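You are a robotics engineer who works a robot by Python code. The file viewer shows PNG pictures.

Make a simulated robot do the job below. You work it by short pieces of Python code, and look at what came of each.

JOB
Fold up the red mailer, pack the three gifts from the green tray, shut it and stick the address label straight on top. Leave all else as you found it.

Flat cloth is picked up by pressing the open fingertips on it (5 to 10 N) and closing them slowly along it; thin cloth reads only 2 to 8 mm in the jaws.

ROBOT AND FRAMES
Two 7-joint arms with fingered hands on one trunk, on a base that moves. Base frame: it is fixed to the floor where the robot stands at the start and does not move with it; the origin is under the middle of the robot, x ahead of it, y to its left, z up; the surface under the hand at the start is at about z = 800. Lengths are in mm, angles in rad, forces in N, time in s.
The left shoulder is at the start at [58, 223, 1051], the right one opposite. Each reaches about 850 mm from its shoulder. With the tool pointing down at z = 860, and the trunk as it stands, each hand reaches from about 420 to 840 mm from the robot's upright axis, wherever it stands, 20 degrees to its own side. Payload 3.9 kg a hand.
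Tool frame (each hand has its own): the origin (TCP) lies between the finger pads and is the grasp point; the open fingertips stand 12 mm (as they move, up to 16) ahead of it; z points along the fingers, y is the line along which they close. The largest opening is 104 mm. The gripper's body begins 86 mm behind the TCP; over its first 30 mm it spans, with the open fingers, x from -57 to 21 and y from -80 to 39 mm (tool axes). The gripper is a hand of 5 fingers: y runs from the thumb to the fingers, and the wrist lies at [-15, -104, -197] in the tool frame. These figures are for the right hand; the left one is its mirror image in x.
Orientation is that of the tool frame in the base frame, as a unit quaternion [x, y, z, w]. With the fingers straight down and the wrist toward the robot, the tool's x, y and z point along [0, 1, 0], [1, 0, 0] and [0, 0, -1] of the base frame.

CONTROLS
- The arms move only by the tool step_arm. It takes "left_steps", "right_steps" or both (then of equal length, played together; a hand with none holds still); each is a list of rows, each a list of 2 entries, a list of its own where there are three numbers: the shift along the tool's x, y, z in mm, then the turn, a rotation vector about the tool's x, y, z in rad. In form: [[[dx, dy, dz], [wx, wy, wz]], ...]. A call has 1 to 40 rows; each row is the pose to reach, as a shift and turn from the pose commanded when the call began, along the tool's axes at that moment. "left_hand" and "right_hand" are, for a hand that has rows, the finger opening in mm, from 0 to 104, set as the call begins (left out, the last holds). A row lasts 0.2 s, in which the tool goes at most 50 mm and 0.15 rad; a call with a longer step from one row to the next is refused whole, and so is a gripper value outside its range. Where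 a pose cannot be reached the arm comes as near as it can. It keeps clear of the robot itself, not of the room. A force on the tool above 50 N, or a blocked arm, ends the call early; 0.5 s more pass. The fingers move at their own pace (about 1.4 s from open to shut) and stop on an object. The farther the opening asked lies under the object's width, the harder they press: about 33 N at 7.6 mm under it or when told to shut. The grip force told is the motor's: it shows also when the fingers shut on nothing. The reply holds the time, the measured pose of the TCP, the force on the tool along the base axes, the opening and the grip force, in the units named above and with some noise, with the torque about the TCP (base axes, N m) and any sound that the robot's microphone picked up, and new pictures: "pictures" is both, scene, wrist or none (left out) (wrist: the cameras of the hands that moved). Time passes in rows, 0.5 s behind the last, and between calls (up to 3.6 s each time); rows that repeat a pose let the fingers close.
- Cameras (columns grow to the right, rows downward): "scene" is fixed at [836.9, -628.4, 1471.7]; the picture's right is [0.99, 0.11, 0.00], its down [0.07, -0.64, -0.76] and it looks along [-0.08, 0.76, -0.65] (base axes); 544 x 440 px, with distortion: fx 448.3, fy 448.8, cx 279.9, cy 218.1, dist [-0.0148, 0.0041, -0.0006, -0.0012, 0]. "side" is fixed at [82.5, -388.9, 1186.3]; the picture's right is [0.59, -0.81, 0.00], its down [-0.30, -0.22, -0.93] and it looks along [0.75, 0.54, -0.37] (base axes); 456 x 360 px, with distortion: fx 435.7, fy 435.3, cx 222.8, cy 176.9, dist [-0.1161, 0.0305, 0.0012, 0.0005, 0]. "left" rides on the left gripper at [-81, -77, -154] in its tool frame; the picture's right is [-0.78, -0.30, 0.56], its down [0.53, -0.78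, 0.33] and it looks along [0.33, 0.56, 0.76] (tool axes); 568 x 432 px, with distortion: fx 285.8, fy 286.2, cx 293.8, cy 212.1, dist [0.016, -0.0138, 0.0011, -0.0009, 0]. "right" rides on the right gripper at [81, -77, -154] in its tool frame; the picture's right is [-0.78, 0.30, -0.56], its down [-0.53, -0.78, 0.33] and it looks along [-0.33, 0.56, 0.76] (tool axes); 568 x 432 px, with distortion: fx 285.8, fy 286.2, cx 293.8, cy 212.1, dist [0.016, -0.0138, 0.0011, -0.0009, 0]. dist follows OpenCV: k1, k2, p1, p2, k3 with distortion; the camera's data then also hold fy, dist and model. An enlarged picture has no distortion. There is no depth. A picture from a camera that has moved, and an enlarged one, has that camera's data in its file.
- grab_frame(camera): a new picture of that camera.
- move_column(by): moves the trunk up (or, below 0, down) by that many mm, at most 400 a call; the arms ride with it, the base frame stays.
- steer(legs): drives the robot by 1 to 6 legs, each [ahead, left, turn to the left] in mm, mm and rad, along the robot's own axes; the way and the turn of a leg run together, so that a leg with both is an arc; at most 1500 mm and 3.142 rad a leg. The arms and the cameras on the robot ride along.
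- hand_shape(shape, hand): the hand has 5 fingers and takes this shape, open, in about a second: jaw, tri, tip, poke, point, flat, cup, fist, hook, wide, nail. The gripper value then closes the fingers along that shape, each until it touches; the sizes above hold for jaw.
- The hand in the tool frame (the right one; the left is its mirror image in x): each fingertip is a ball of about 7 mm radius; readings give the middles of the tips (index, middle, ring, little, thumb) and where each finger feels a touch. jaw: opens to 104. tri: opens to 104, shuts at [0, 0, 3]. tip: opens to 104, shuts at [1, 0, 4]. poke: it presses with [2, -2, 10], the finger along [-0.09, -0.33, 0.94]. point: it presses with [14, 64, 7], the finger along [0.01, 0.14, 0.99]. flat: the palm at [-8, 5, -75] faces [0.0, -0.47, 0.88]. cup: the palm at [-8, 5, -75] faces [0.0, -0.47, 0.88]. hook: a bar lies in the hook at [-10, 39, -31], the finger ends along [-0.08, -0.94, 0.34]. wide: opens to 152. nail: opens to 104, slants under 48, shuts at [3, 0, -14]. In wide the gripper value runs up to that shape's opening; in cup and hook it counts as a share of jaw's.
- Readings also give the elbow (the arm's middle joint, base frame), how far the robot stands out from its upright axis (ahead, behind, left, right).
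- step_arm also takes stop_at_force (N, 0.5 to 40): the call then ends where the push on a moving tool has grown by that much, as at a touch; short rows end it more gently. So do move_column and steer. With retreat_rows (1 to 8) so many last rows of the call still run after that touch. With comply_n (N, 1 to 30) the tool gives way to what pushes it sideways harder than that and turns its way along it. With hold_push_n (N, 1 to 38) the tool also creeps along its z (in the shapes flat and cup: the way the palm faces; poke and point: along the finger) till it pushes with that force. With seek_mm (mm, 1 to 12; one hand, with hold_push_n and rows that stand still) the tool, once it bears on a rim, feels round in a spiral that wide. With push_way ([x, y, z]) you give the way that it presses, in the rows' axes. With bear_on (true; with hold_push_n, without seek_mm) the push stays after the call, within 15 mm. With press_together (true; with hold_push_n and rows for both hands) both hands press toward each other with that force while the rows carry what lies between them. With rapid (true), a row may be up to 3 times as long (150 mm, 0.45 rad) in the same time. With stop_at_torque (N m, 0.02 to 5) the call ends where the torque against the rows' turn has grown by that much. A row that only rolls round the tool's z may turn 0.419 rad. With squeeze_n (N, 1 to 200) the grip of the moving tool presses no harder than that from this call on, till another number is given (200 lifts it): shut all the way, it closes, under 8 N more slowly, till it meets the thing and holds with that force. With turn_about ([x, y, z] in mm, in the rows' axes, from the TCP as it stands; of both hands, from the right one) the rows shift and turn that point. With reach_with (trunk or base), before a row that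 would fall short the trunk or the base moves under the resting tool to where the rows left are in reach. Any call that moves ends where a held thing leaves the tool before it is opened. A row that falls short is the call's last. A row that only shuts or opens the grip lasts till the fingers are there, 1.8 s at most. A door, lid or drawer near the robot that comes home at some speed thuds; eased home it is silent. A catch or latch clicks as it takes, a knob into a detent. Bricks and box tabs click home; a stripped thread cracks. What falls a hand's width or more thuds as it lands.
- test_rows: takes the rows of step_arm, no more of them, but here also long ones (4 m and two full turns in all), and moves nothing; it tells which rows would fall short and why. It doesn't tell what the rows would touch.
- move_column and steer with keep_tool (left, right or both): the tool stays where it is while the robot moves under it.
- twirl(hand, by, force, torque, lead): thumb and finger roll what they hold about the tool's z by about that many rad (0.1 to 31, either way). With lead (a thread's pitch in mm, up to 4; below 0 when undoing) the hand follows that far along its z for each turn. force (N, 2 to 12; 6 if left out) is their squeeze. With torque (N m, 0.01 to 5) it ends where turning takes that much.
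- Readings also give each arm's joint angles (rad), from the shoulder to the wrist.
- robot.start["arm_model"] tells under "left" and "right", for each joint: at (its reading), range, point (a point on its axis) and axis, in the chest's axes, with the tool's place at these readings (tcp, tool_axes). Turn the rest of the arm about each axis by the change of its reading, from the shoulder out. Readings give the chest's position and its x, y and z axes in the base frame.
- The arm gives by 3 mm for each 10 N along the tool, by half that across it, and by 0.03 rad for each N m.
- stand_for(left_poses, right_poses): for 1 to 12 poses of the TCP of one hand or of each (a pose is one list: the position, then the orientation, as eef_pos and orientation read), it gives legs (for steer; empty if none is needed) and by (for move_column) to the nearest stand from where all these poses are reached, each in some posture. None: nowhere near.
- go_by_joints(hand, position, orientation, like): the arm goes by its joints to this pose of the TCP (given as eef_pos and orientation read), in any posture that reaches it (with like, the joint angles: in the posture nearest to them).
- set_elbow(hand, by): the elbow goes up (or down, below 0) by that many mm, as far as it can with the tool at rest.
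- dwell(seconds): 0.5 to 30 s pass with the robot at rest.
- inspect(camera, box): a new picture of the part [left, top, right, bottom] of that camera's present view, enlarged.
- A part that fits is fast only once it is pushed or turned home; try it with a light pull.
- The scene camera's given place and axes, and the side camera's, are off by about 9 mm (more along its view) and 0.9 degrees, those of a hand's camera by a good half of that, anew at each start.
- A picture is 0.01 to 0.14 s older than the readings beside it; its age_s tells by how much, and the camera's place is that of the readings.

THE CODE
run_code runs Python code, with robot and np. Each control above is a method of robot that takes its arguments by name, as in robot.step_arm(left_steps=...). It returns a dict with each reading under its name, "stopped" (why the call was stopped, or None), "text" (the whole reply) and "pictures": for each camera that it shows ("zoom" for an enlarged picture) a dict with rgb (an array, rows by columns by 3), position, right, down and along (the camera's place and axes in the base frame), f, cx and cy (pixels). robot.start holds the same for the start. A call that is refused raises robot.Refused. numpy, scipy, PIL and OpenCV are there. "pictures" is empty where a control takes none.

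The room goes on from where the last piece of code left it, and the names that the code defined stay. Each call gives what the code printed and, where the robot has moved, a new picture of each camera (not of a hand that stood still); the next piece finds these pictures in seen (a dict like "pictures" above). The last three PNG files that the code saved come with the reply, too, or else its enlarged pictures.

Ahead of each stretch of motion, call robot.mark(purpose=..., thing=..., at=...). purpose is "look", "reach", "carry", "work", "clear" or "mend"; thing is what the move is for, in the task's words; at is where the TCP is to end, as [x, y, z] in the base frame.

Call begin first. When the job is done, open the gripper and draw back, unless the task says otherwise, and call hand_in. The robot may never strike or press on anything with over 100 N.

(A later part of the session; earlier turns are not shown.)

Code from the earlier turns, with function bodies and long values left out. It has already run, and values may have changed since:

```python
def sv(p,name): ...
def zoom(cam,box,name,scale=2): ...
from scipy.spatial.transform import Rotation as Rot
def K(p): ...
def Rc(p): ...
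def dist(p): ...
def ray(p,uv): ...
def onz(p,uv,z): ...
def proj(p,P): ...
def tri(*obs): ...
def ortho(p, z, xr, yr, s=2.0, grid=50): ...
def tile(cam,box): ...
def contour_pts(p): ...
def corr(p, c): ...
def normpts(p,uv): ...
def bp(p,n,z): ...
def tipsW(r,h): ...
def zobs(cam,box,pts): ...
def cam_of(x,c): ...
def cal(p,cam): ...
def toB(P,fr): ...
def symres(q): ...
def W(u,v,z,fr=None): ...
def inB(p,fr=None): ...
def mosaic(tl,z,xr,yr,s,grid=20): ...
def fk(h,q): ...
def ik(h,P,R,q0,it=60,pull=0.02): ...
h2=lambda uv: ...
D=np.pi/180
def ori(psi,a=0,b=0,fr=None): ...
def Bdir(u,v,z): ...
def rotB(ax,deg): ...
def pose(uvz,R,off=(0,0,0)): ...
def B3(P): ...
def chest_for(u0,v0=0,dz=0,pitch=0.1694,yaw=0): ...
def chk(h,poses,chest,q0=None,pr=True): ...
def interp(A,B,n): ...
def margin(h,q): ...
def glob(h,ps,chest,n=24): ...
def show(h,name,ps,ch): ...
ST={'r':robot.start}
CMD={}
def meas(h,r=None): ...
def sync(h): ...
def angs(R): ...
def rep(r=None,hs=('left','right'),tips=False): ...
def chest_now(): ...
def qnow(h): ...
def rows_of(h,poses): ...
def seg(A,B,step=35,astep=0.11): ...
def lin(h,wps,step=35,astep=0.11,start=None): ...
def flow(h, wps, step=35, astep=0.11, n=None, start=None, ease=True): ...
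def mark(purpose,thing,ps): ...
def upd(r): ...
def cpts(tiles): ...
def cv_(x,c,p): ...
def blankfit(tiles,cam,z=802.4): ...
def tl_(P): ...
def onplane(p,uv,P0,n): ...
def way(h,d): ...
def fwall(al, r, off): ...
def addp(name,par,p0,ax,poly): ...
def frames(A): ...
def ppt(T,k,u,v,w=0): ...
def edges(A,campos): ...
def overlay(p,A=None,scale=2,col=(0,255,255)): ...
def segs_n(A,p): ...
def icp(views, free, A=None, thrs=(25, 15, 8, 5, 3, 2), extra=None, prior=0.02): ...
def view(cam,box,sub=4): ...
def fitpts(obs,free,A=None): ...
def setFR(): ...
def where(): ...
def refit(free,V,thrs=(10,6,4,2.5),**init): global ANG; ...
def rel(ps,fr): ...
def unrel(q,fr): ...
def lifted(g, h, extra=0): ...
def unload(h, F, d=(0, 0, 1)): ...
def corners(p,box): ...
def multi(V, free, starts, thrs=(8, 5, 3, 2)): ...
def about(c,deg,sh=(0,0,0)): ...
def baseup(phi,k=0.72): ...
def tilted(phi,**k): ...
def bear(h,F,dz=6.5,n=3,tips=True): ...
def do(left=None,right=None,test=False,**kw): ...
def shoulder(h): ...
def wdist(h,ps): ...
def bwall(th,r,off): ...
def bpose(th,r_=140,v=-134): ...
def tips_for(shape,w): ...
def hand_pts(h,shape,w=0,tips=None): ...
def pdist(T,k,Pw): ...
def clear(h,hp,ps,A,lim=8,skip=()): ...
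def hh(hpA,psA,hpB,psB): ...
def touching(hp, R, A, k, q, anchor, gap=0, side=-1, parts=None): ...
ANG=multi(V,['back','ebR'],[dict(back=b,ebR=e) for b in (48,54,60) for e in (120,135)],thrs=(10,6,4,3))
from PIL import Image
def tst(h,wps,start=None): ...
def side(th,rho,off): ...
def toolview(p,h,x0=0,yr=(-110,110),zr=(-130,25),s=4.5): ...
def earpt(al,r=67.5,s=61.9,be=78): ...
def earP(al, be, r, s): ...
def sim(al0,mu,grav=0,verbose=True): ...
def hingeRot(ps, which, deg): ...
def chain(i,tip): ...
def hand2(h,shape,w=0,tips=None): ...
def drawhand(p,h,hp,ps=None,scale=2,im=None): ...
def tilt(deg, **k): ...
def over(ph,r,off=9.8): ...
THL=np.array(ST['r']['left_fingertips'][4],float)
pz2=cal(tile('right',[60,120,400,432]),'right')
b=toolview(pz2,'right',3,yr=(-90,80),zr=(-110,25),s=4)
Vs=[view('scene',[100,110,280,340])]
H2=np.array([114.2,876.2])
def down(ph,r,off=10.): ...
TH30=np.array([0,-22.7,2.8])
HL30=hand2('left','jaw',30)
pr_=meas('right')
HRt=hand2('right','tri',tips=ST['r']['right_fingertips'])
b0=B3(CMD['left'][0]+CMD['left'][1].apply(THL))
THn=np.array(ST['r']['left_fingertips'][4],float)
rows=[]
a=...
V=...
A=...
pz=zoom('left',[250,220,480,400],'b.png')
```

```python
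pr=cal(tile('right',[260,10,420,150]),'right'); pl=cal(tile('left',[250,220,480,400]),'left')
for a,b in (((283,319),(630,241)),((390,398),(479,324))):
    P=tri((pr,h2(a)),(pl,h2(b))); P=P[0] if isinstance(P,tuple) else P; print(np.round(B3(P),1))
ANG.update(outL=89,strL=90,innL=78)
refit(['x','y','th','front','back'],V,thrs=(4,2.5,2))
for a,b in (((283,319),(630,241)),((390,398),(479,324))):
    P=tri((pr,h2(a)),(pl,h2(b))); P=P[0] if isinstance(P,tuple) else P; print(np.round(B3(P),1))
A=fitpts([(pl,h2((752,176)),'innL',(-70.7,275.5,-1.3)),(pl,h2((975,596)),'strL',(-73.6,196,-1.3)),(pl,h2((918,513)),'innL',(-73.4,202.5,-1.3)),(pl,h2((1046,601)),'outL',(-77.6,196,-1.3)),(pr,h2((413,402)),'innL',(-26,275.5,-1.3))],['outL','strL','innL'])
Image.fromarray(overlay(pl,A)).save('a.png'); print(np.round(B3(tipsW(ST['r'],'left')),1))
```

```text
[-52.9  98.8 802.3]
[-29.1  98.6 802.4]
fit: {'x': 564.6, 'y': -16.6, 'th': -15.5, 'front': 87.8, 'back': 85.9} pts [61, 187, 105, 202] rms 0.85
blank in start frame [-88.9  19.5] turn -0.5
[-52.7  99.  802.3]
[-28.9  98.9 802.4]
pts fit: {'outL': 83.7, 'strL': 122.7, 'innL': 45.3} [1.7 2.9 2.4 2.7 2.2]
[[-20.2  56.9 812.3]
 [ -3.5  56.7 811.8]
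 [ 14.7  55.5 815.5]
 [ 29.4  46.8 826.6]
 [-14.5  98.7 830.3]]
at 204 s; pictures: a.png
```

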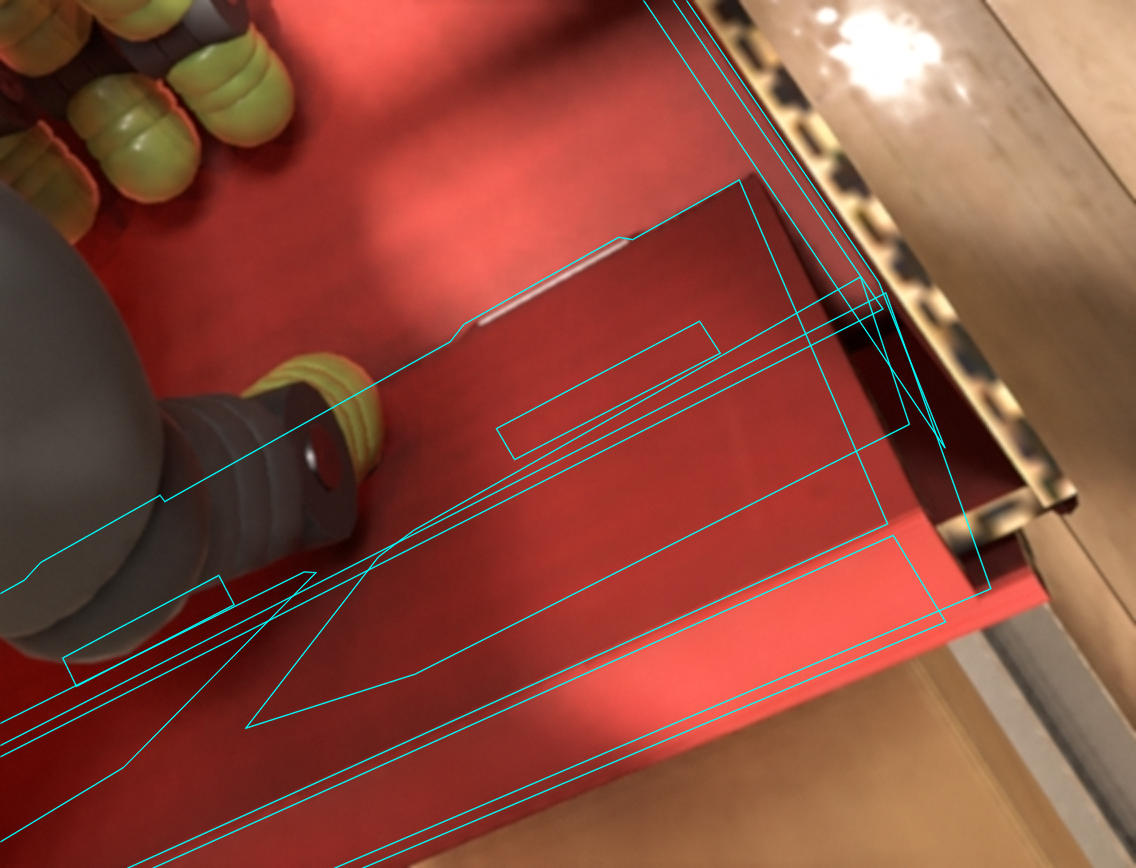

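```python
mark('work','left inner flap of the mailer, tabs into the slots',CMD['left'])
pL=CMD['left']
r=bear('left',14,dz=5,n=2)
P,R=CMD['left']
rows=[(P+Bdir(0,4.5*t,2.5*t),R) for t in (.4,.8,1,1,1)]
r=do(left=rows,left_hand=44,hold_push_n=14,push_way=way('left',(0,0,-1)),bear_on=True); rep(tips=True)
CMD['left']=(CMD['left'][0]-[0,0,7],R)
pr=cal(zoom('right',[260,10,420,150],'a.png'),'right'); pl=cal(zoom('left',[250,220,480,400],'b.png'),'left')
```

```text
l t 205.3 tcp [-11.9  71.  820.1] ang [-90.9  21.3   0.2] F [ 0.3 -2.  16.3] w 27.9 g 0.0 q [0.91, 0.52, -1.05, 1.8, 1.14, -1.56, -0.53]
   tips [[-18.1, 54.1, 810.5], [-0.6, 51.6, 810.1], [16.3, 50.9, 811.3], [31.0, 42.4, 822.6], [-10.9, 92.6, 825.4]]
   > left_still pressing with: 14
   > left_touch: [[-8.6, 19.4, 11.2], [9.8, 23.5, 9.9], -, -, [-2.5, -26.8, 11.2]]
   > right_touch: [[7.5, 0.9, 4.4], [-7.0, -4.3, 3.4], -, -, [-0.8, -5.3, 1.7]]
   > left joints allow a turn about the tool's z of: [2.443, -2.269]
l t 206.8 tcp [-12.6  74.9 825.3] ang [-91.1  21.    0.2] F [ 0.3 -5.5 16.9] w 46.0 g 7.0 q [0.91, 0.52, -1.04, 1.81, 1.15, -1.57, -0.53]
   > left_mean force: [-1.16, -4.71, 16.89]
   > left_still pressing with: 14
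   > left_touch: [[-9.8, 33.1, 11.8], [7.0, 30.8, 11.9], -, -, [-4.0, -32.6, 6.1]]
   > right_mean force: [1.67, 2.11, 0.13]
   > right_touch: [[6.8, 0.2, 4.9], [-7.1, -3.9, 2.0], -, -, [-2.6, -4.6, 2.6]]
   > left joints allow a turn about the tool's z of: [2.443, -2.269]
l t 206.8 tcp [-12.6  74.9 825.3] ang [-91.1  21.    0.2] F [ 0.3 -5.5 16.9] w 46.0 g 7.0 q [0.91, 0.52, -1.04, 1.81, 1.15, -1.57, -0.53]
   tips [[-19.4, 47.6, 810.5], [-2.2, 46.8, 810.9], [14.7, 47.9, 814.2], [29.8, 39.7, 825.7], [-12.8, 100.8, 832.6]]
r t 206.8 tcp [ -40.6 -132.   847.2] ang [78.1  3.2 -1. ] F [ 1.2  2.5 -0.2] w 0.4 g 16.0 q [1.63, 0.87, -2.0, 2.08, 1.46, -0.62, -0.18]
   tips [[-44.3, -125.9, 842.8], [-31.7, -133.5, 845.2], [-17.2, -138.2, 912.6], [-6.0, -141.4, 918.1], [-42.5, -142.7, 845.2]]
   > left_mean force: [-1.16, -4.71, 16.89]
   > left_still pressing with: 14
   > left_touch: [[-9.8, 33.1, 11.8], [7.0, 30.8, 11.9], -, -, [-4.0, -32.6, 6.1]]
   > right_mean force: [1.67, 2.11, 0.13]
   > right_touch: [[6.8, 0.2, 4.9], [-7.1, -3.9, 2.0], -, -, [-2.6, -4.6, 2.6]]
   > left joints allow a turn about the tool's z of: [2.443, -2.269]
at 207 s; pictures: scene, left, side, a.png, b.png
```

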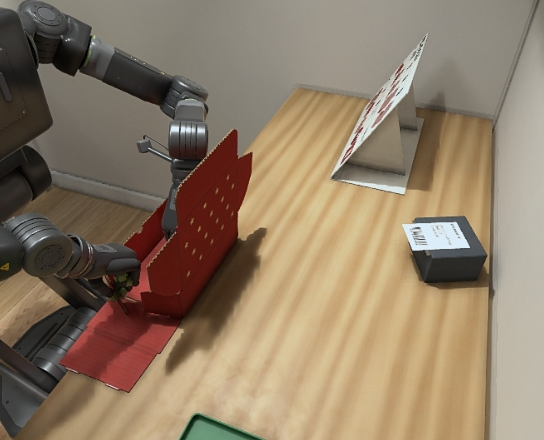

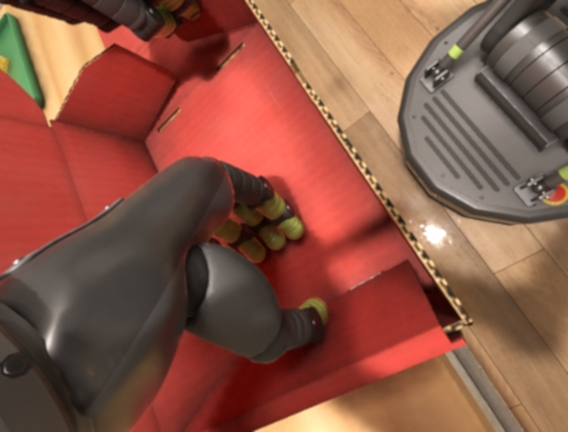

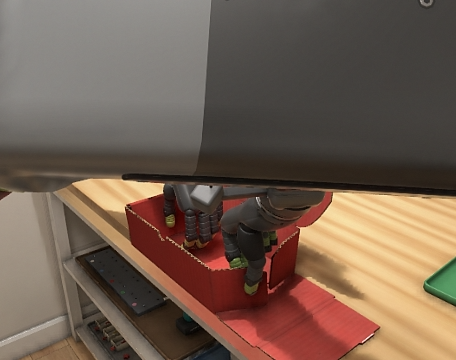

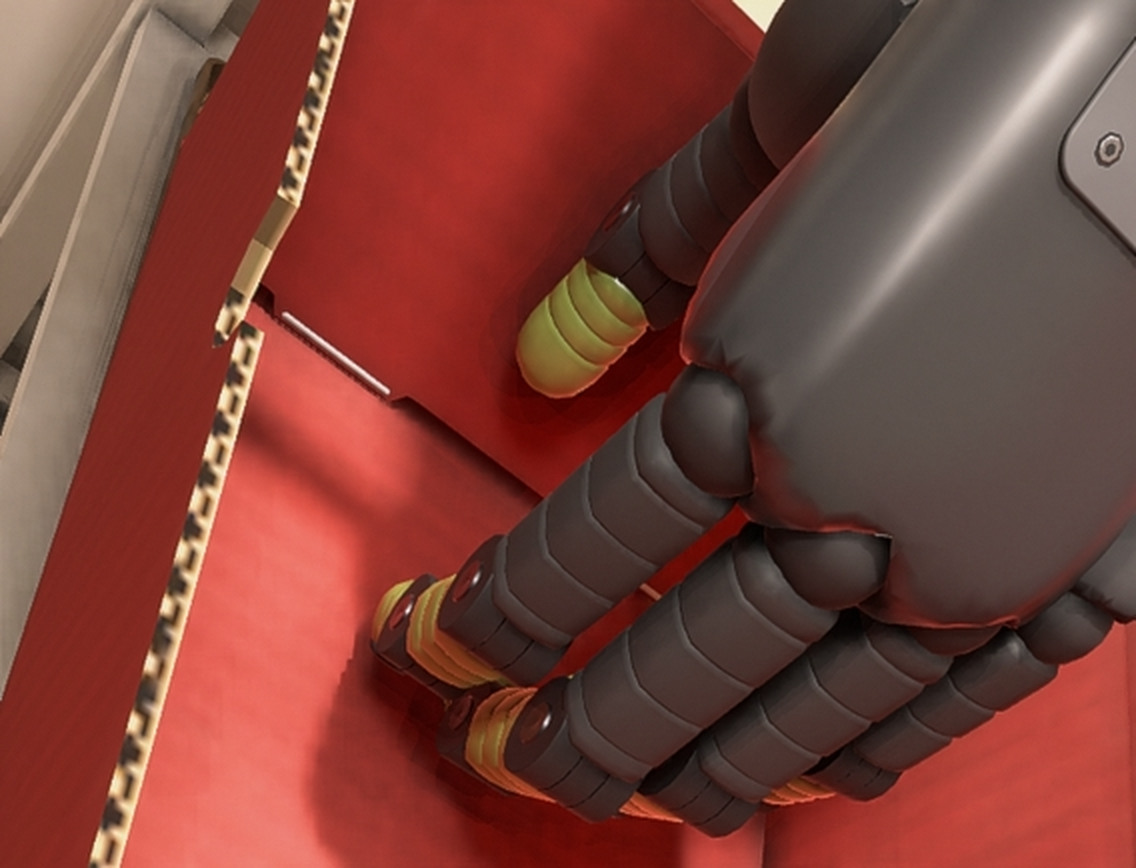

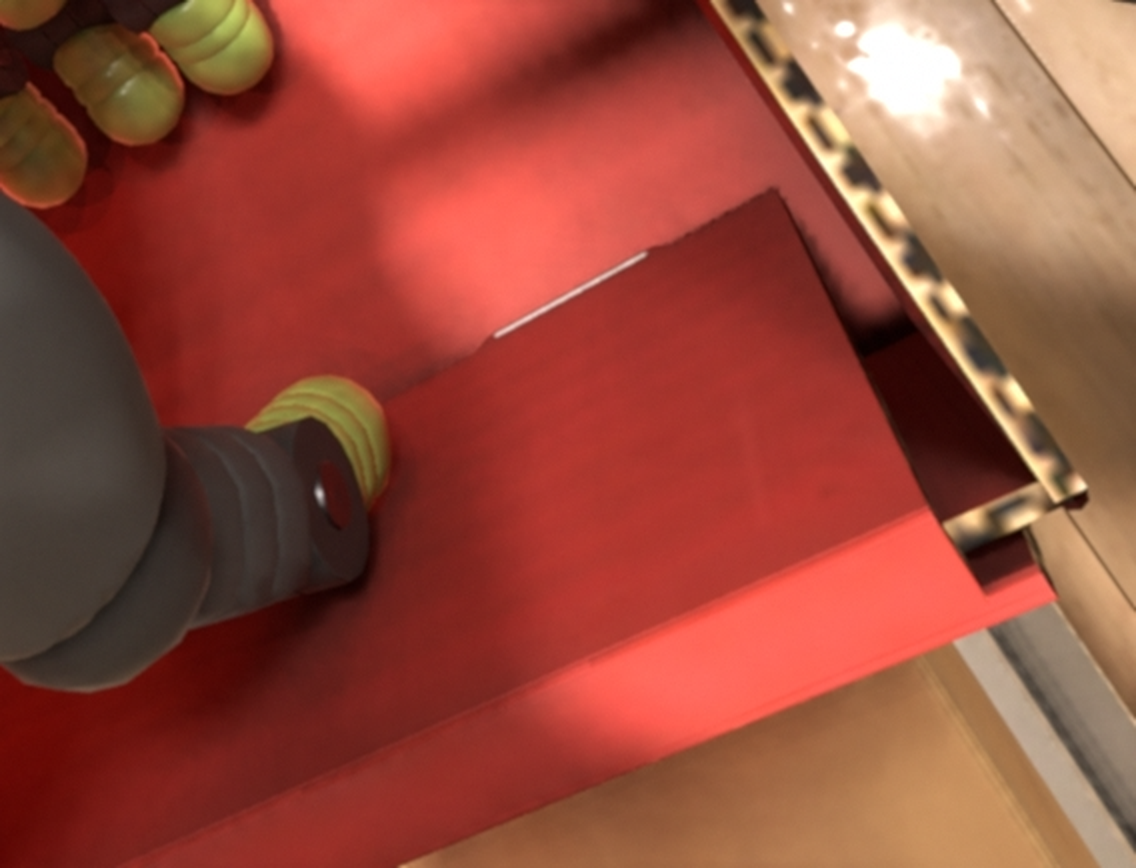

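```python
P,R=CMD['left']; Pm,Rm=meas('left')
tp=np.array(ST['r']['left_fingertips']); FTc=(tp[0]+tp[1])/2
c=P+R.apply(FTc)
rows=[]
for t in (.15,.35,.6,.85,1,1,1):
    Rn=R*Rot.from_euler('x',-10*t*D); rows.append((c-Rn.apply(FTc)+Bdir(0,7*min(1,t*1.6),0),Rn))
print(angs(rows[-1][1]))
r=do(left=rows,left_hand=56,hold_push_n=26,push_way=way('left',(0,0,-1)),bear_on=True); rep(tips=True)
CMD['left']=(CMD['left'][0]-[0,0,13],rows[-1][1])
pr=cal(zoom('right',[260,10,420,150],'a.png'),'right'); pl=cal(zoom('left',[250,220,480,400],'b.png'),'left')
```

```text
[-91.1  12.   -0. ]
l t 208.8 tcp [-12.6  86.9 820. ] ang [-91.   11.2   0.2] F [ 1.  -3.3  8.8] w 40.7 g 10.1 q [0.82, 0.62, -0.95, 1.83, 1.25, -1.42, -0.65]
   > left_mean force: [-3.42, -9.23, 15.2]
   > left_still pressing with: 26
   > left_touch: [[-9.3, 24.9, 11.2], [6.3, 26.6, 9.3], -, -, [-0.9, -33.7, -13.2]]
   > right_mean force: [3.09, 6.24, 0.09]
   > right_touch: [[10.5, 5.1, 6.2], [-4.9, -4.3, 4.8], -, -, [0.8, -5.7, 2.1]]
   > left joints allow a turn about the tool's z of: [2.793, -2.443]
l t 208.8 tcp [-12.6  86.9 820. ] ang [-91.   11.2   0.2] F [ 1.  -3.3  8.8] w 40.7 g 10.1 q [0.82, 0.62, -0.95, 1.83, 1.25, -1.42, -0.65]
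   tips [[-18.8, 63.5, 813.0], [-1.7, 58.4, 812.1], [15.2, 52.1, 812.7], [29.9, 46.1, 824.6], [-13.3, 99.8, 822.5]]
r t 208.8 tcp [ -40.2 -127.7  847.5] ang [78.   3.  -1.1] F [1.  4.9 0.5] w 0.0 g 16.3 q [1.63, 0.87, -1.99, 2.08, 1.45, -0.62, -0.17]
   tips [[-46.3, -118.1, 840.9], [-31.0, -129.4, 846.4], [-16.9, -134.1, 912.9], [-5.7, -137.3, 918.4], [-44.9, -135.0, 846.3]]
   > left_mean force: [-3.42, -9.23, 15.2]
   > left_still pressing with: 26
   > left_touch: [[-9.3, 24.9, 11.2], [6.3, 26.6, 9.3], -, -, [-0.9, -33.7, -13.2]]
   > right_mean force: [3.09, 6.24, 0.09]
   > right_touch: [[10.5, 5.1, 6.2], [-4.9, -4.3, 4.8], -, -, [0.8, -5.7, 2.1]]
   > left joints allow a turn about the tool's z of: [2.793, -2.443]
at 209 s; pictures: scene, left, side, a.png, b.png
```

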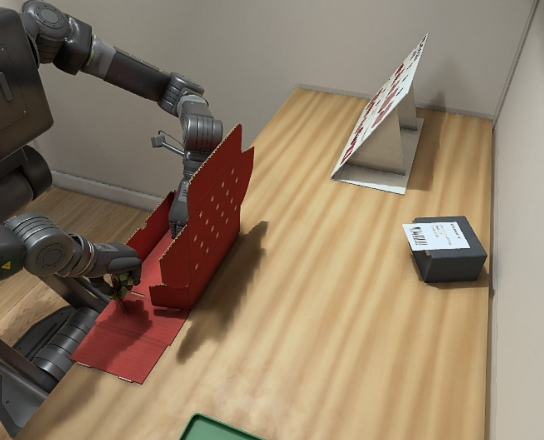

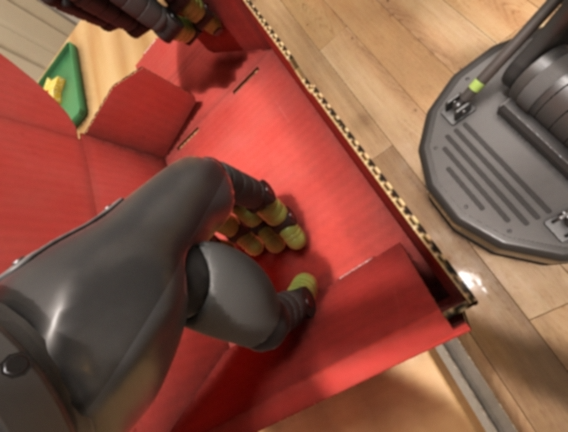

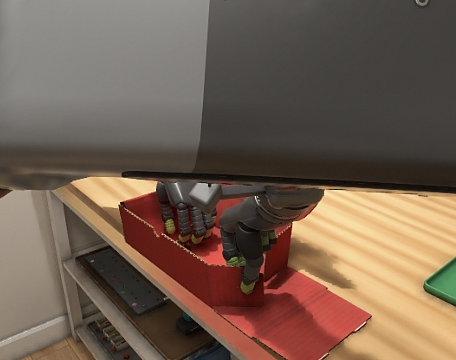

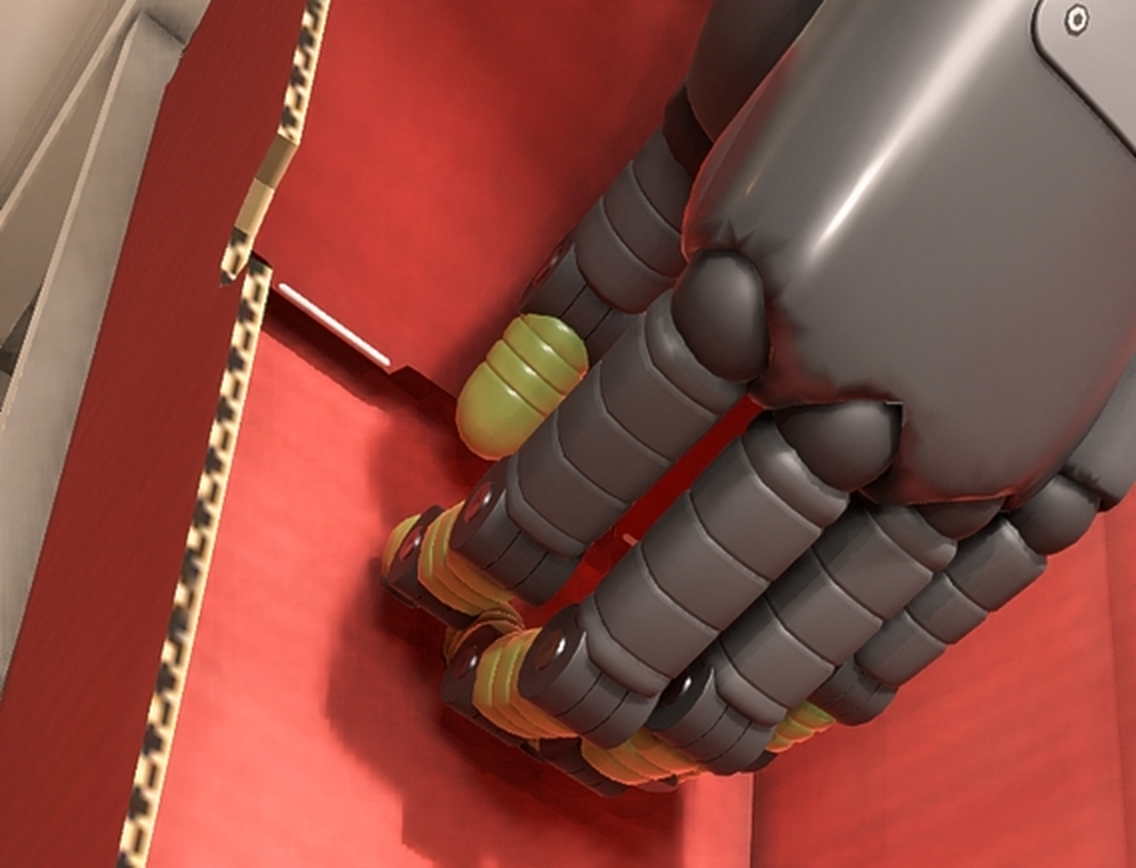

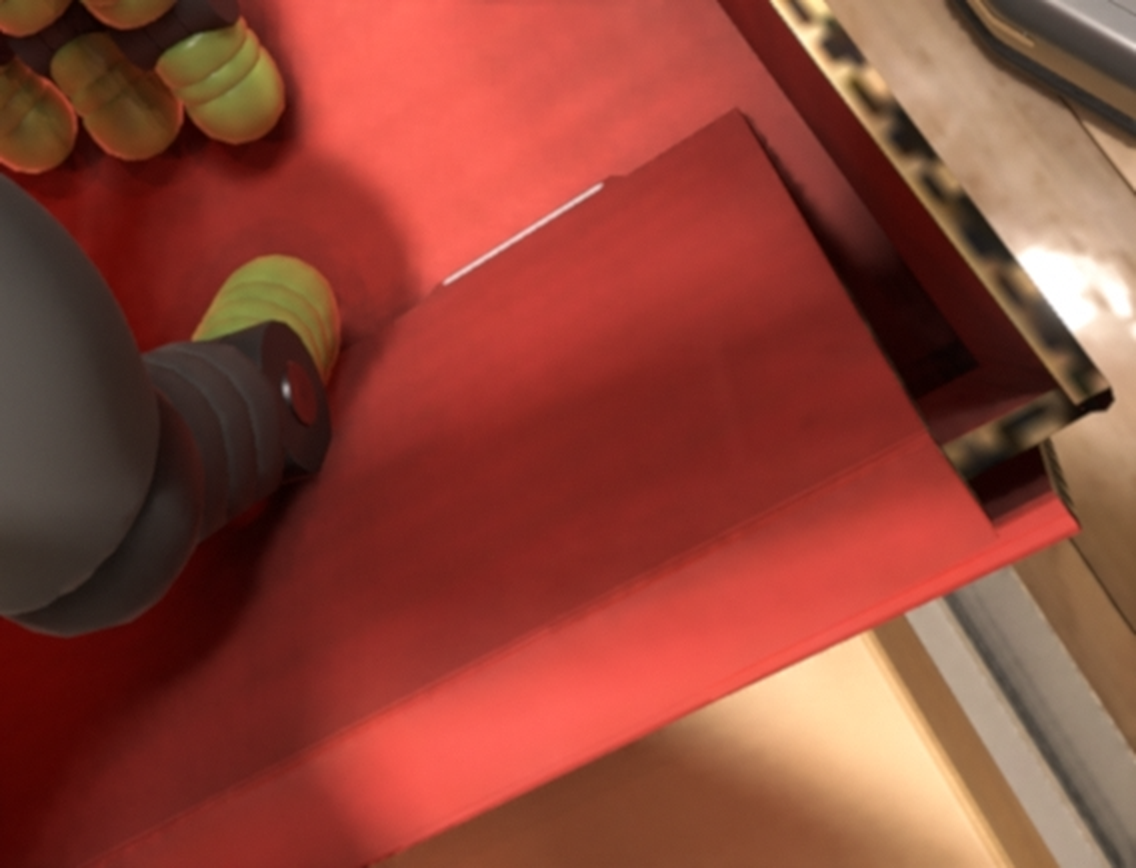

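```python
r=upd(robot.dwell(seconds=0.5)); rep(tips=True); print(r['left_fingertips'])
V=[view('scene',[30,90,330,400]),view('right',[100,0,468,330]),view('side',[90,140,400,350]),view('left',[100,20,568,432])]
st=[dict(about(W(-40,-120,0),t,(0,dv,0)),outL=86,strL=105,innL=55,efR=60) for t in (2,5,8) for dv in (4,10,16)]
A=multi(V,['x','y','th','front','back'],st,thrs=(10,6,4,2.5))
refit(['x','y','th','front','back','outL','strL','innL','efR','ebR'],V,thrs=(4,2.5,2),**A)
Image.fromarray(overlay(V[1][0])).save('a.png'); Image.fromarray(overlay(V[3][0])).save('b.png'); Image.fromarray(overlay(V[2][0])).save('c.png'); rep(tips=True)
```

```text
l t 209.4 tcp [-12.2  87.3 817. ] ang [-91.   11.    0.5] F [-1.3 -0.2 23.2] w 41.4 g 2.0 q [0.82, 0.62, -0.95, 1.83, 1.25, -1.42, -0.66]
   tips [[-19.5, 65.9, 809.8], [-2.7, 59.6, 809.0], [15.6, 52.4, 810.4], [30.3, 46.6, 822.0], [-12.3, 112.6, 818.9]]
r t 209.4 tcp [ -40.5 -127.9  847.7] ang [78.   3.  -1.2] F [2.8 5.4 0.4] w 0.0 g 15.4 q [1.63, 0.87, -2.0, 2.08, 1.45, -0.62, -0.17]
   tips [[-46.5, -118.3, 841.1], [-30.3, -130.4, 846.7], [-17.3, -134.3, 913.2], [-6.1, -137.5, 918.7], [-45.2, -135.1, 846.5]]
   > left_mean force: [-1.1, -1.2, 15.39]
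   > left_still pressing with: 26
   > left_touch: [[-9.1, 22.4, 10.1], [5.6, 25.9, 10.2], [30.2, 35.4, 7.9], -, [-3.8, -32.3, 5.6]]
   > right_mean force: [3.29, 5.41, 0.32]
   > right_touch: [[9.6, 6.0, 6.3], [-6.1, -5.1, 1.7], -, -, [0.2, -5.9, 2.1]]
[[-6.9, 22.5, 2.9], [10.0, 28.5, 2.7], [28.4, 35.0, 0.2], [43.3, 38.3, -12.1], [-0.5, -25.2, 2.9]]
fit: {'x': 567.0, 'y': 6.6, 'th': -12.6, 'front': 89.0, 'back': 85.0, 'outL': 86.0, 'strL': 113.0, 'innL': 46.1, 'efR': 57.7, 'ebR': 76.7} pts [92, 126, 130, 282] rms 0.84
blank in start frame [-92.6  42.6] turn 2.3
l t 209.4 tcp [ -5.1  64.6 817. ] ang [-93.9  11.    0.5] F [-1.3 -0.1 23.2] w 41.4 g 2.0 q [0.82, 0.62, -0.95, 1.83, 1.25, -1.42, -0.66]
   tips [[-13.4, 43.6, 809.8], [3.0, 36.5, 809.0], [20.9, 28.4, 810.4], [35.3, 21.8, 822.0], [-3.9, 89.9, 818.9]]
r t 209.4 tcp [ -44.2 -148.9  847.7] ang [75.1  3.  -1.2] F [3.  5.3 0.4] w 0.0 g 15.4 q [1.63, 0.87, -2.0, 2.08, 1.45, -0.62, -0.17]
   tips [[-49.7, -139.0, 841.1], [-34.1, -151.9, 846.7], [-21.3, -156.5, 913.2], [-10.3, -160.2, 918.7], [-49.2, -155.9, 846.5]]
   > left_mean force: [-1.1, -1.2, 15.39]
   > left_still pressing with: 26
   > left_touch: [[-9.1, 22.4, 10.1], [5.6, 25.9, 10.2], [30.2, 35.4, 7.9], -, [-3.8, -32.3, 5.6]]
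   > right_mean force: [3.29, 5.41, 0.32]
   > right_touch: [[9.6, 6.0, 6.3], [-6.1, -5.1, 1.7], -, -, [0.2, -5.9, 2.1]]
at 210 s; pictures: scene, left, side, a.png, b.png, c.png
```

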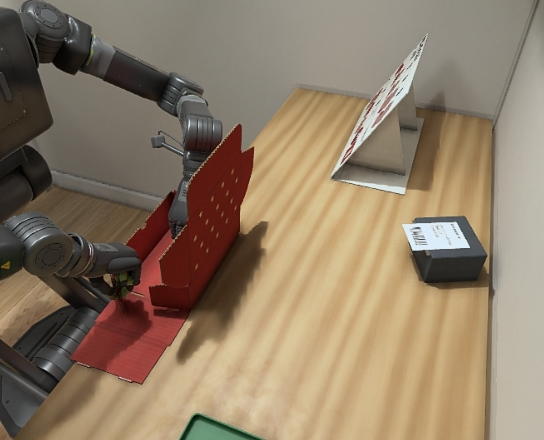

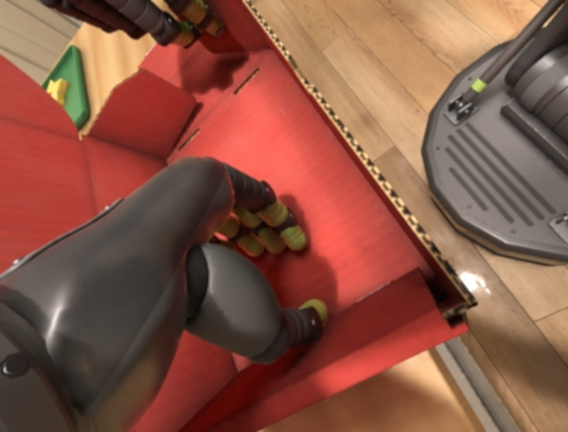

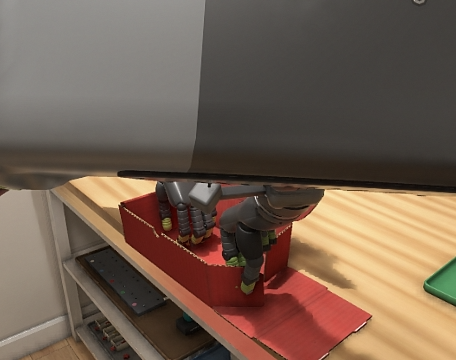

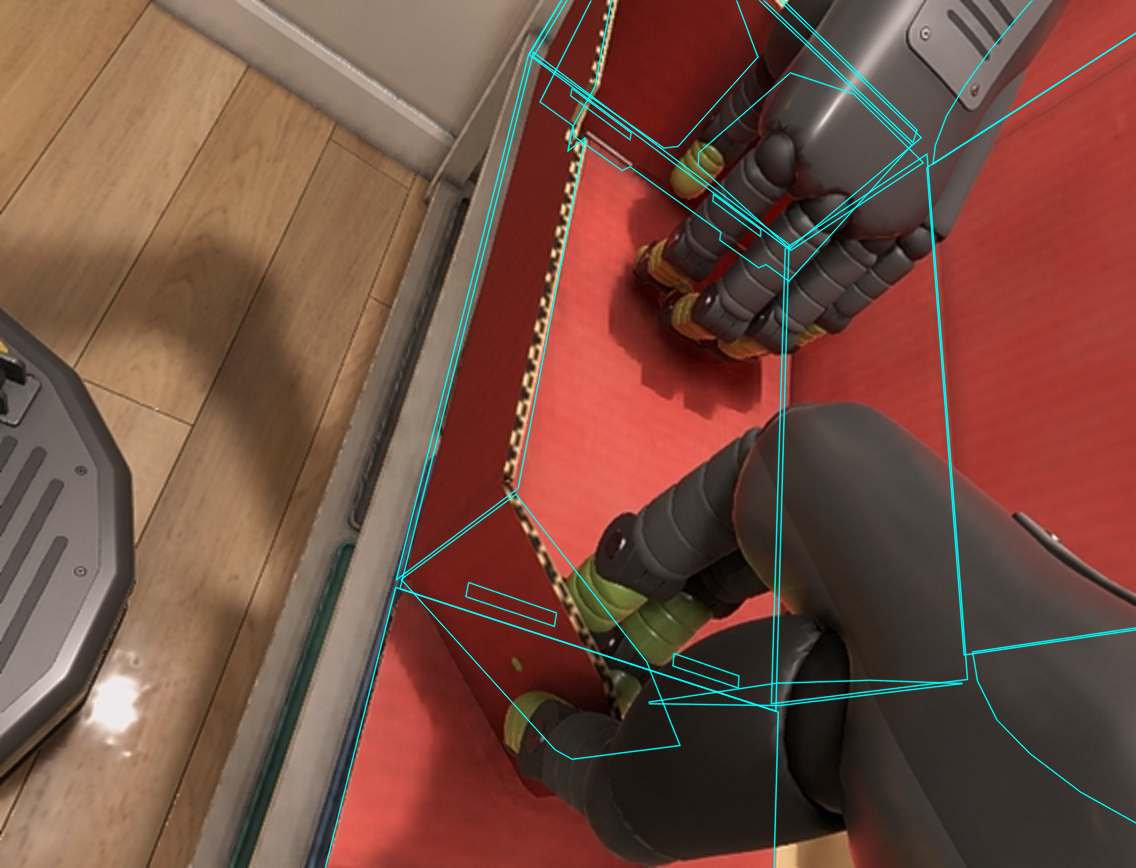

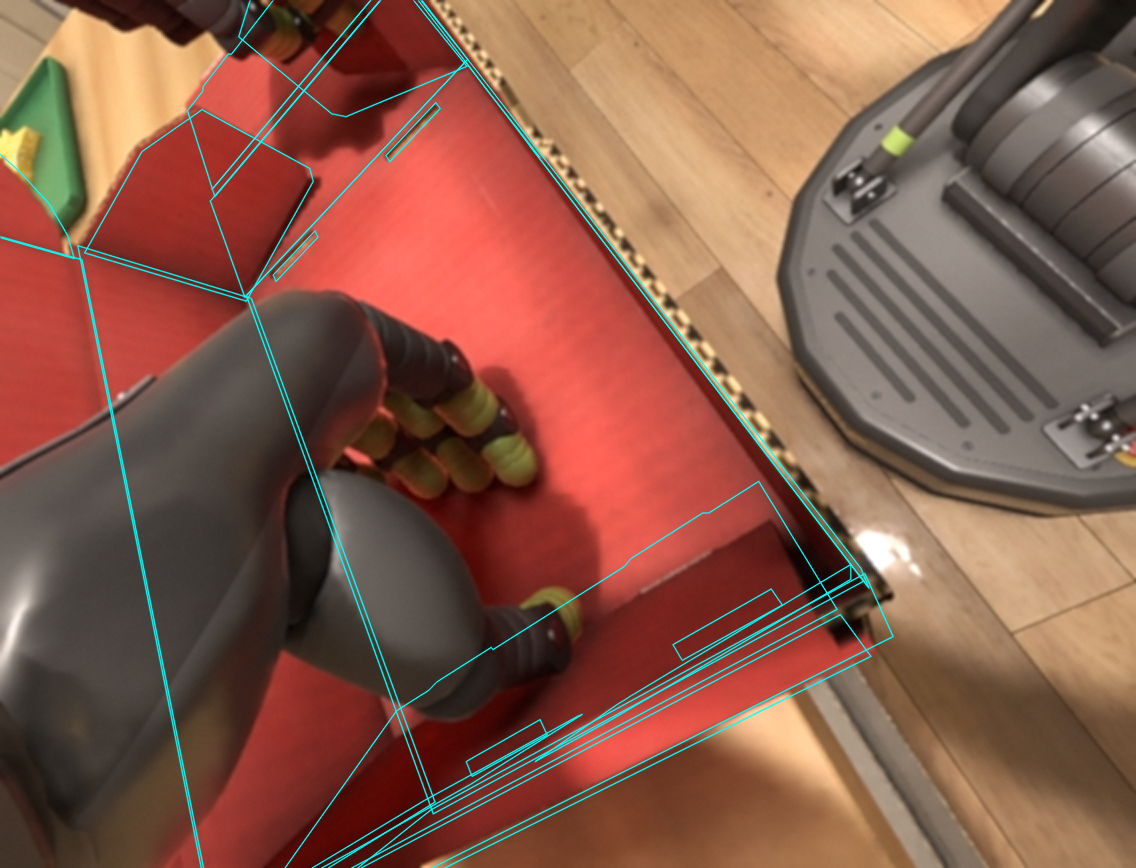

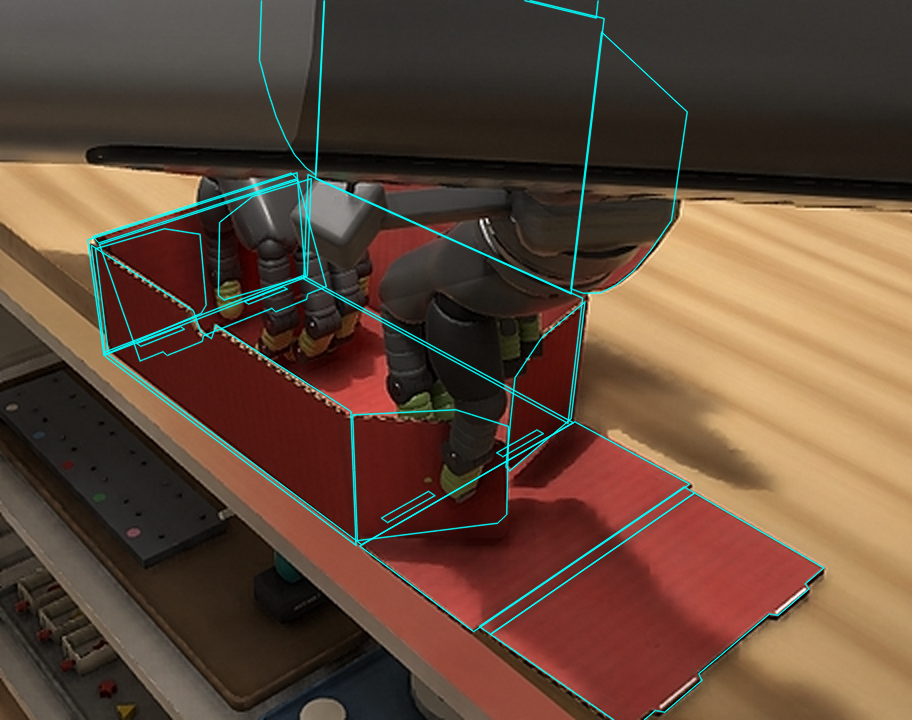

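```python
ANG.update(efR=60,outL=86,strL=110,innL=56)
HLnow=hand2('left','jaw',tips=ST['r']['left_fingertips']); pl_=meas('left')
HT34=hand2('right','tri',34); TH34=np.array([0,-25,2.7])
def earF(be,s=52,off=10): b=be*D; return (-76.3+s*np.sin(b)-off*np.cos(b),-117.3-s*np.cos(b)-off*np.sin(b))
sw=[]
for be,psi,a in [(55,76,-4),(75,78,-12),(98,80,-19),(120,80,-24),(142,80,-25),(159,80,-25)]:
    u,v=earF(be); q=pose((u,v,844),(psi,a,0),TH34); sw.append(q)
    print(be,np.round([u,v]),clear('right',HT34,q,dict(ANG,efR=be),lim=8),hh(HT34,q,HLnow,pl_),wdist('right',q))
bearR=pose((8,-76,816.5),(84,0))
back=[pose((*earF(135),843),(81,-21),TH34),pose((-14,-92,838),(82,-14),TH34),pose((2,-97,826),(83,-5),TH34),bearR]
for q in back: print(clear('right',HT34,q,dict(ANG,efR=82),lim=8),hh(HT34,q,HLnow,pl_))
do(right=flow('right',sw,step=17)+flow('right',back,step=18,start=sw[-1]),test=True)
def LP(fv,fz,a,w,u=-6): return pose((u,fv,fz),(-91,a),(2.5,w/2+7.3,4))
for ph,r_,a,w in [(118,60,31,10),(118,58,36,10),(118,56,36,76),(125,54,18,76),(140,54,2,76),(180,48,0,8)]:
    v,z=down(ph,r_,9); q=LP(v,z,a,w); Hq=hand2('left','jaw',w)
    print(ph,a,w,np.round([v,z]),np.round(B3(q[0]),0),clear('left',Hq,q,dict(ANG,outL=89,strL=100,innL=ph-99),lim=8),hh(HT34,bearR,Hq,q),wdist('left',q))
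```

```text
55 [ -39. -155.] ['efR-thumb 0(-118,-169,out)'] middle-middle 85 372
75 [ -29. -140.] ['efR-thumb 0(-118,-170,out)'] middle-middle 75 385
98 [ -23. -120.] ['efR-thumb 1(-118,-170,out)'] middle-middle 58 397
120 [ -26. -100.] ['efR-thumb 1(-118,-169,out)'] middle-middle 42 397
142 [-36. -82.] ['efR-thumb 1(-118,-169,out)'] middle-middle 29 389
159 [-48. -72.] ['efR-thumb -1(-145,-155,out)'] middle-index 24 379
[] middle-middle 29
[] middle-middle 25
[] middle-ring 20
['base-middle 3(19,-53,in)', 'table-middle 5'] middle-ring 17
17 rows: every row is in reach
right fingertips at the last pose, as now bent (base frame): [[553.0, -58.0, 809.0], [569.0, -72.0, 813.0], [581.0, -81.0, 880.0], [592.0, -87.0, 885.0], [552.0, -77.0, 813.0]]
118 31 10 [ 57. 856.] [ -8.  66. 866.] ['innL-middle 2(2,263,out)'] index-middle 28 418
118 36 10 [ 59. 857.] [ -8.  66. 867.] ['innL-middle 2(2,261,out)'] index-middle 23 424
118 36 76 [ 61. 858.] [ -8.  95. 888.] ['innL-middle 2(2,259,out)'] middle-ring 46 411
125 18 76 [ 65. 853.] [ -8. 107. 870.] ['innL-middle 2(2,257,out)'] index-middle 60 397
140 2 76 [ 73. 841.] [ -8. 118. 846.] ['innL-middle 2(2,256,out)'] middle-ring 73 406
180 0 8 [105. 828.] [ -8. 117. 832.] ['ebL-middle 4(96,193,in)', 'efL-thumb -0(-103,186,out)', 'outL-thumb -2(-8,149,out)', 'strL-thumb 3(-13,182,in)', 'innL-index 1(-14,249,out)'] middle-middle 92 412
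at 210 s; pictures: scene, side
```

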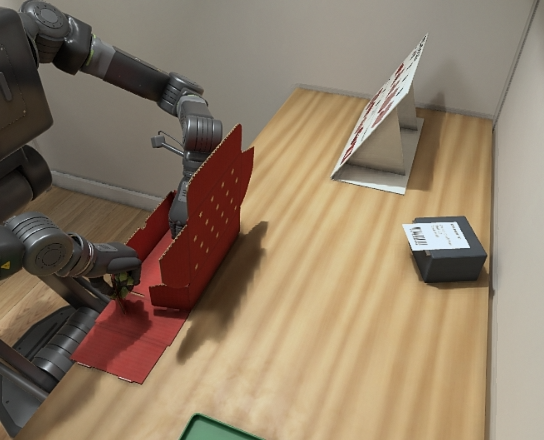

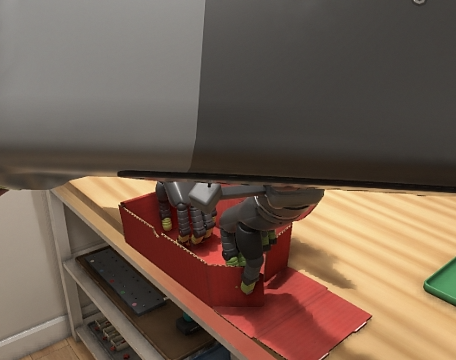

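```python
sw=[]
for be,psi,a in [(55,76,-4),(75,78,-12),(98,80,-19),(120,80,-24),(144,80,-25)]:
    u,v=earF(be); sw.append(pose((u,v,844),(psi,a,0),TH34))
rows=[CMD['right']]+flow('right',sw,step=19)
mark('work','right front ear of the mailer',rows[-1])
r=do(right=rows,right_hand=34)
q=pose((*earF(161),844),(80,-25,0),TH34)
r=do(right=interp(CMD['right'],q,3),stop_at_force=3.5); rep(tips=True)
V=[view('scene',[30,90,330,400]),view('right',[100,0,468,400]),view('side',[90,140,400,350]),view('left',[100,20,568,432])]
A=multi(V,['x','y','th','front','back','efR'],[dict(efR=e) for e in (145,152,160)])
refit(['x','y','th','front','back','efR','ebR'],V,thrs=(4,2.5,2),**A)
Image.fromarray(overlay(V[1][0])).save('a.png')
```

```text
r t 214.0 tcp [-33.2 -61.3 855.8] ang [ 79.9 -24.7  -0.3] F [ 1.1 -1.2 -0.5] w 35.0 g 0.1 q [1.26, 0.85, -1.73, 1.96, 1.96, -0.3, -0.88]
   > left_still pressing with: 26
   > left_touch: [[-9.1, 20.8, 9.6], [5.7, 25.3, 9.5], [29.5, 33.8, 8.6], -, [-3.6, -36.1, 4.7]]
   > right_touch: [-, -, -, -, [6.3, -21.1, 4.9]]
   > right joints allow a turn about the tool's z of: [0.0, -3.142]
r t 215.2 tcp [-43.4 -50.5 854.6] ang [ 79.8 -24.7  -0.4] F [0.8 0.1 0. ] w 34.5 g 0.0 q [1.32, 0.83, -1.81, 2.0, 1.87, -0.23, -0.77]
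   > left_still pressing with: 26
   > left_touch: [[-9.0, 20.8, 9.8], [6.6, 24.0, 9.2], [29.1, 33.9, 7.9], -, [-3.6, -35.6, 4.7]]
   > right_touch: [-, -, -, -, [7.0, -22.6, 3.7]]
   > right joints allow a turn about the tool's z of: [0.0, -3.316]
l t 215.2 tcp [ -3.2  62.6 817.4] ang [-93.8  10.9   0.5] F [-0.8  0.3 24.6] w 43.2 g 1.0 q [0.82, 0.62, -0.95, 1.83, 1.25, -1.41, -0.66]
   tips [[-10.2, 42.4, 811.5], [4.8, 35.3, 810.3], [22.9, 27.5, 811.5], [37.2, 19.8, 822.5], [-2.6, 89.9, 820.7]]
r t 215.2 tcp [-43.4 -50.5 854.6] ang [ 79.8 -24.7  -0.4] F [0.8 0.1 0. ] w 34.5 g 0.0 q [1.32, 0.83, -1.81, 2.0, 1.87, -0.23, -0.77]
   tips [[-48.4, -25.8, 861.2], [-30.4, -29.2, 861.0], [-24.8, -83.9, 903.5], [-13.5, -89.9, 907.1], [-46.5, -72.4, 841.4]]
   > left_still pressing with: 26
   > left_touch: [[-9.0, 20.8, 9.8], [6.6, 24.0, 9.2], [29.1, 33.9, 7.9], -, [-3.6, -35.6, 4.7]]
   > right_touch: [-, -, -, -, [7.0, -22.6, 3.7]]
   > right joints allow a turn about the tool's z of: [0.0, -3.316]
fit: {'x': 569.3, 'y': 7.0, 'th': -13.5, 'front': 87.9, 'back': 84.2, 'efR': 155.6, 'ebR': 68.9} pts [40, 94, 83, 253] rms 0.90
blank in start frame [-90.5  43.5] turn 1.5
at 215 s; pictures: scene, right, side, a.png
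```

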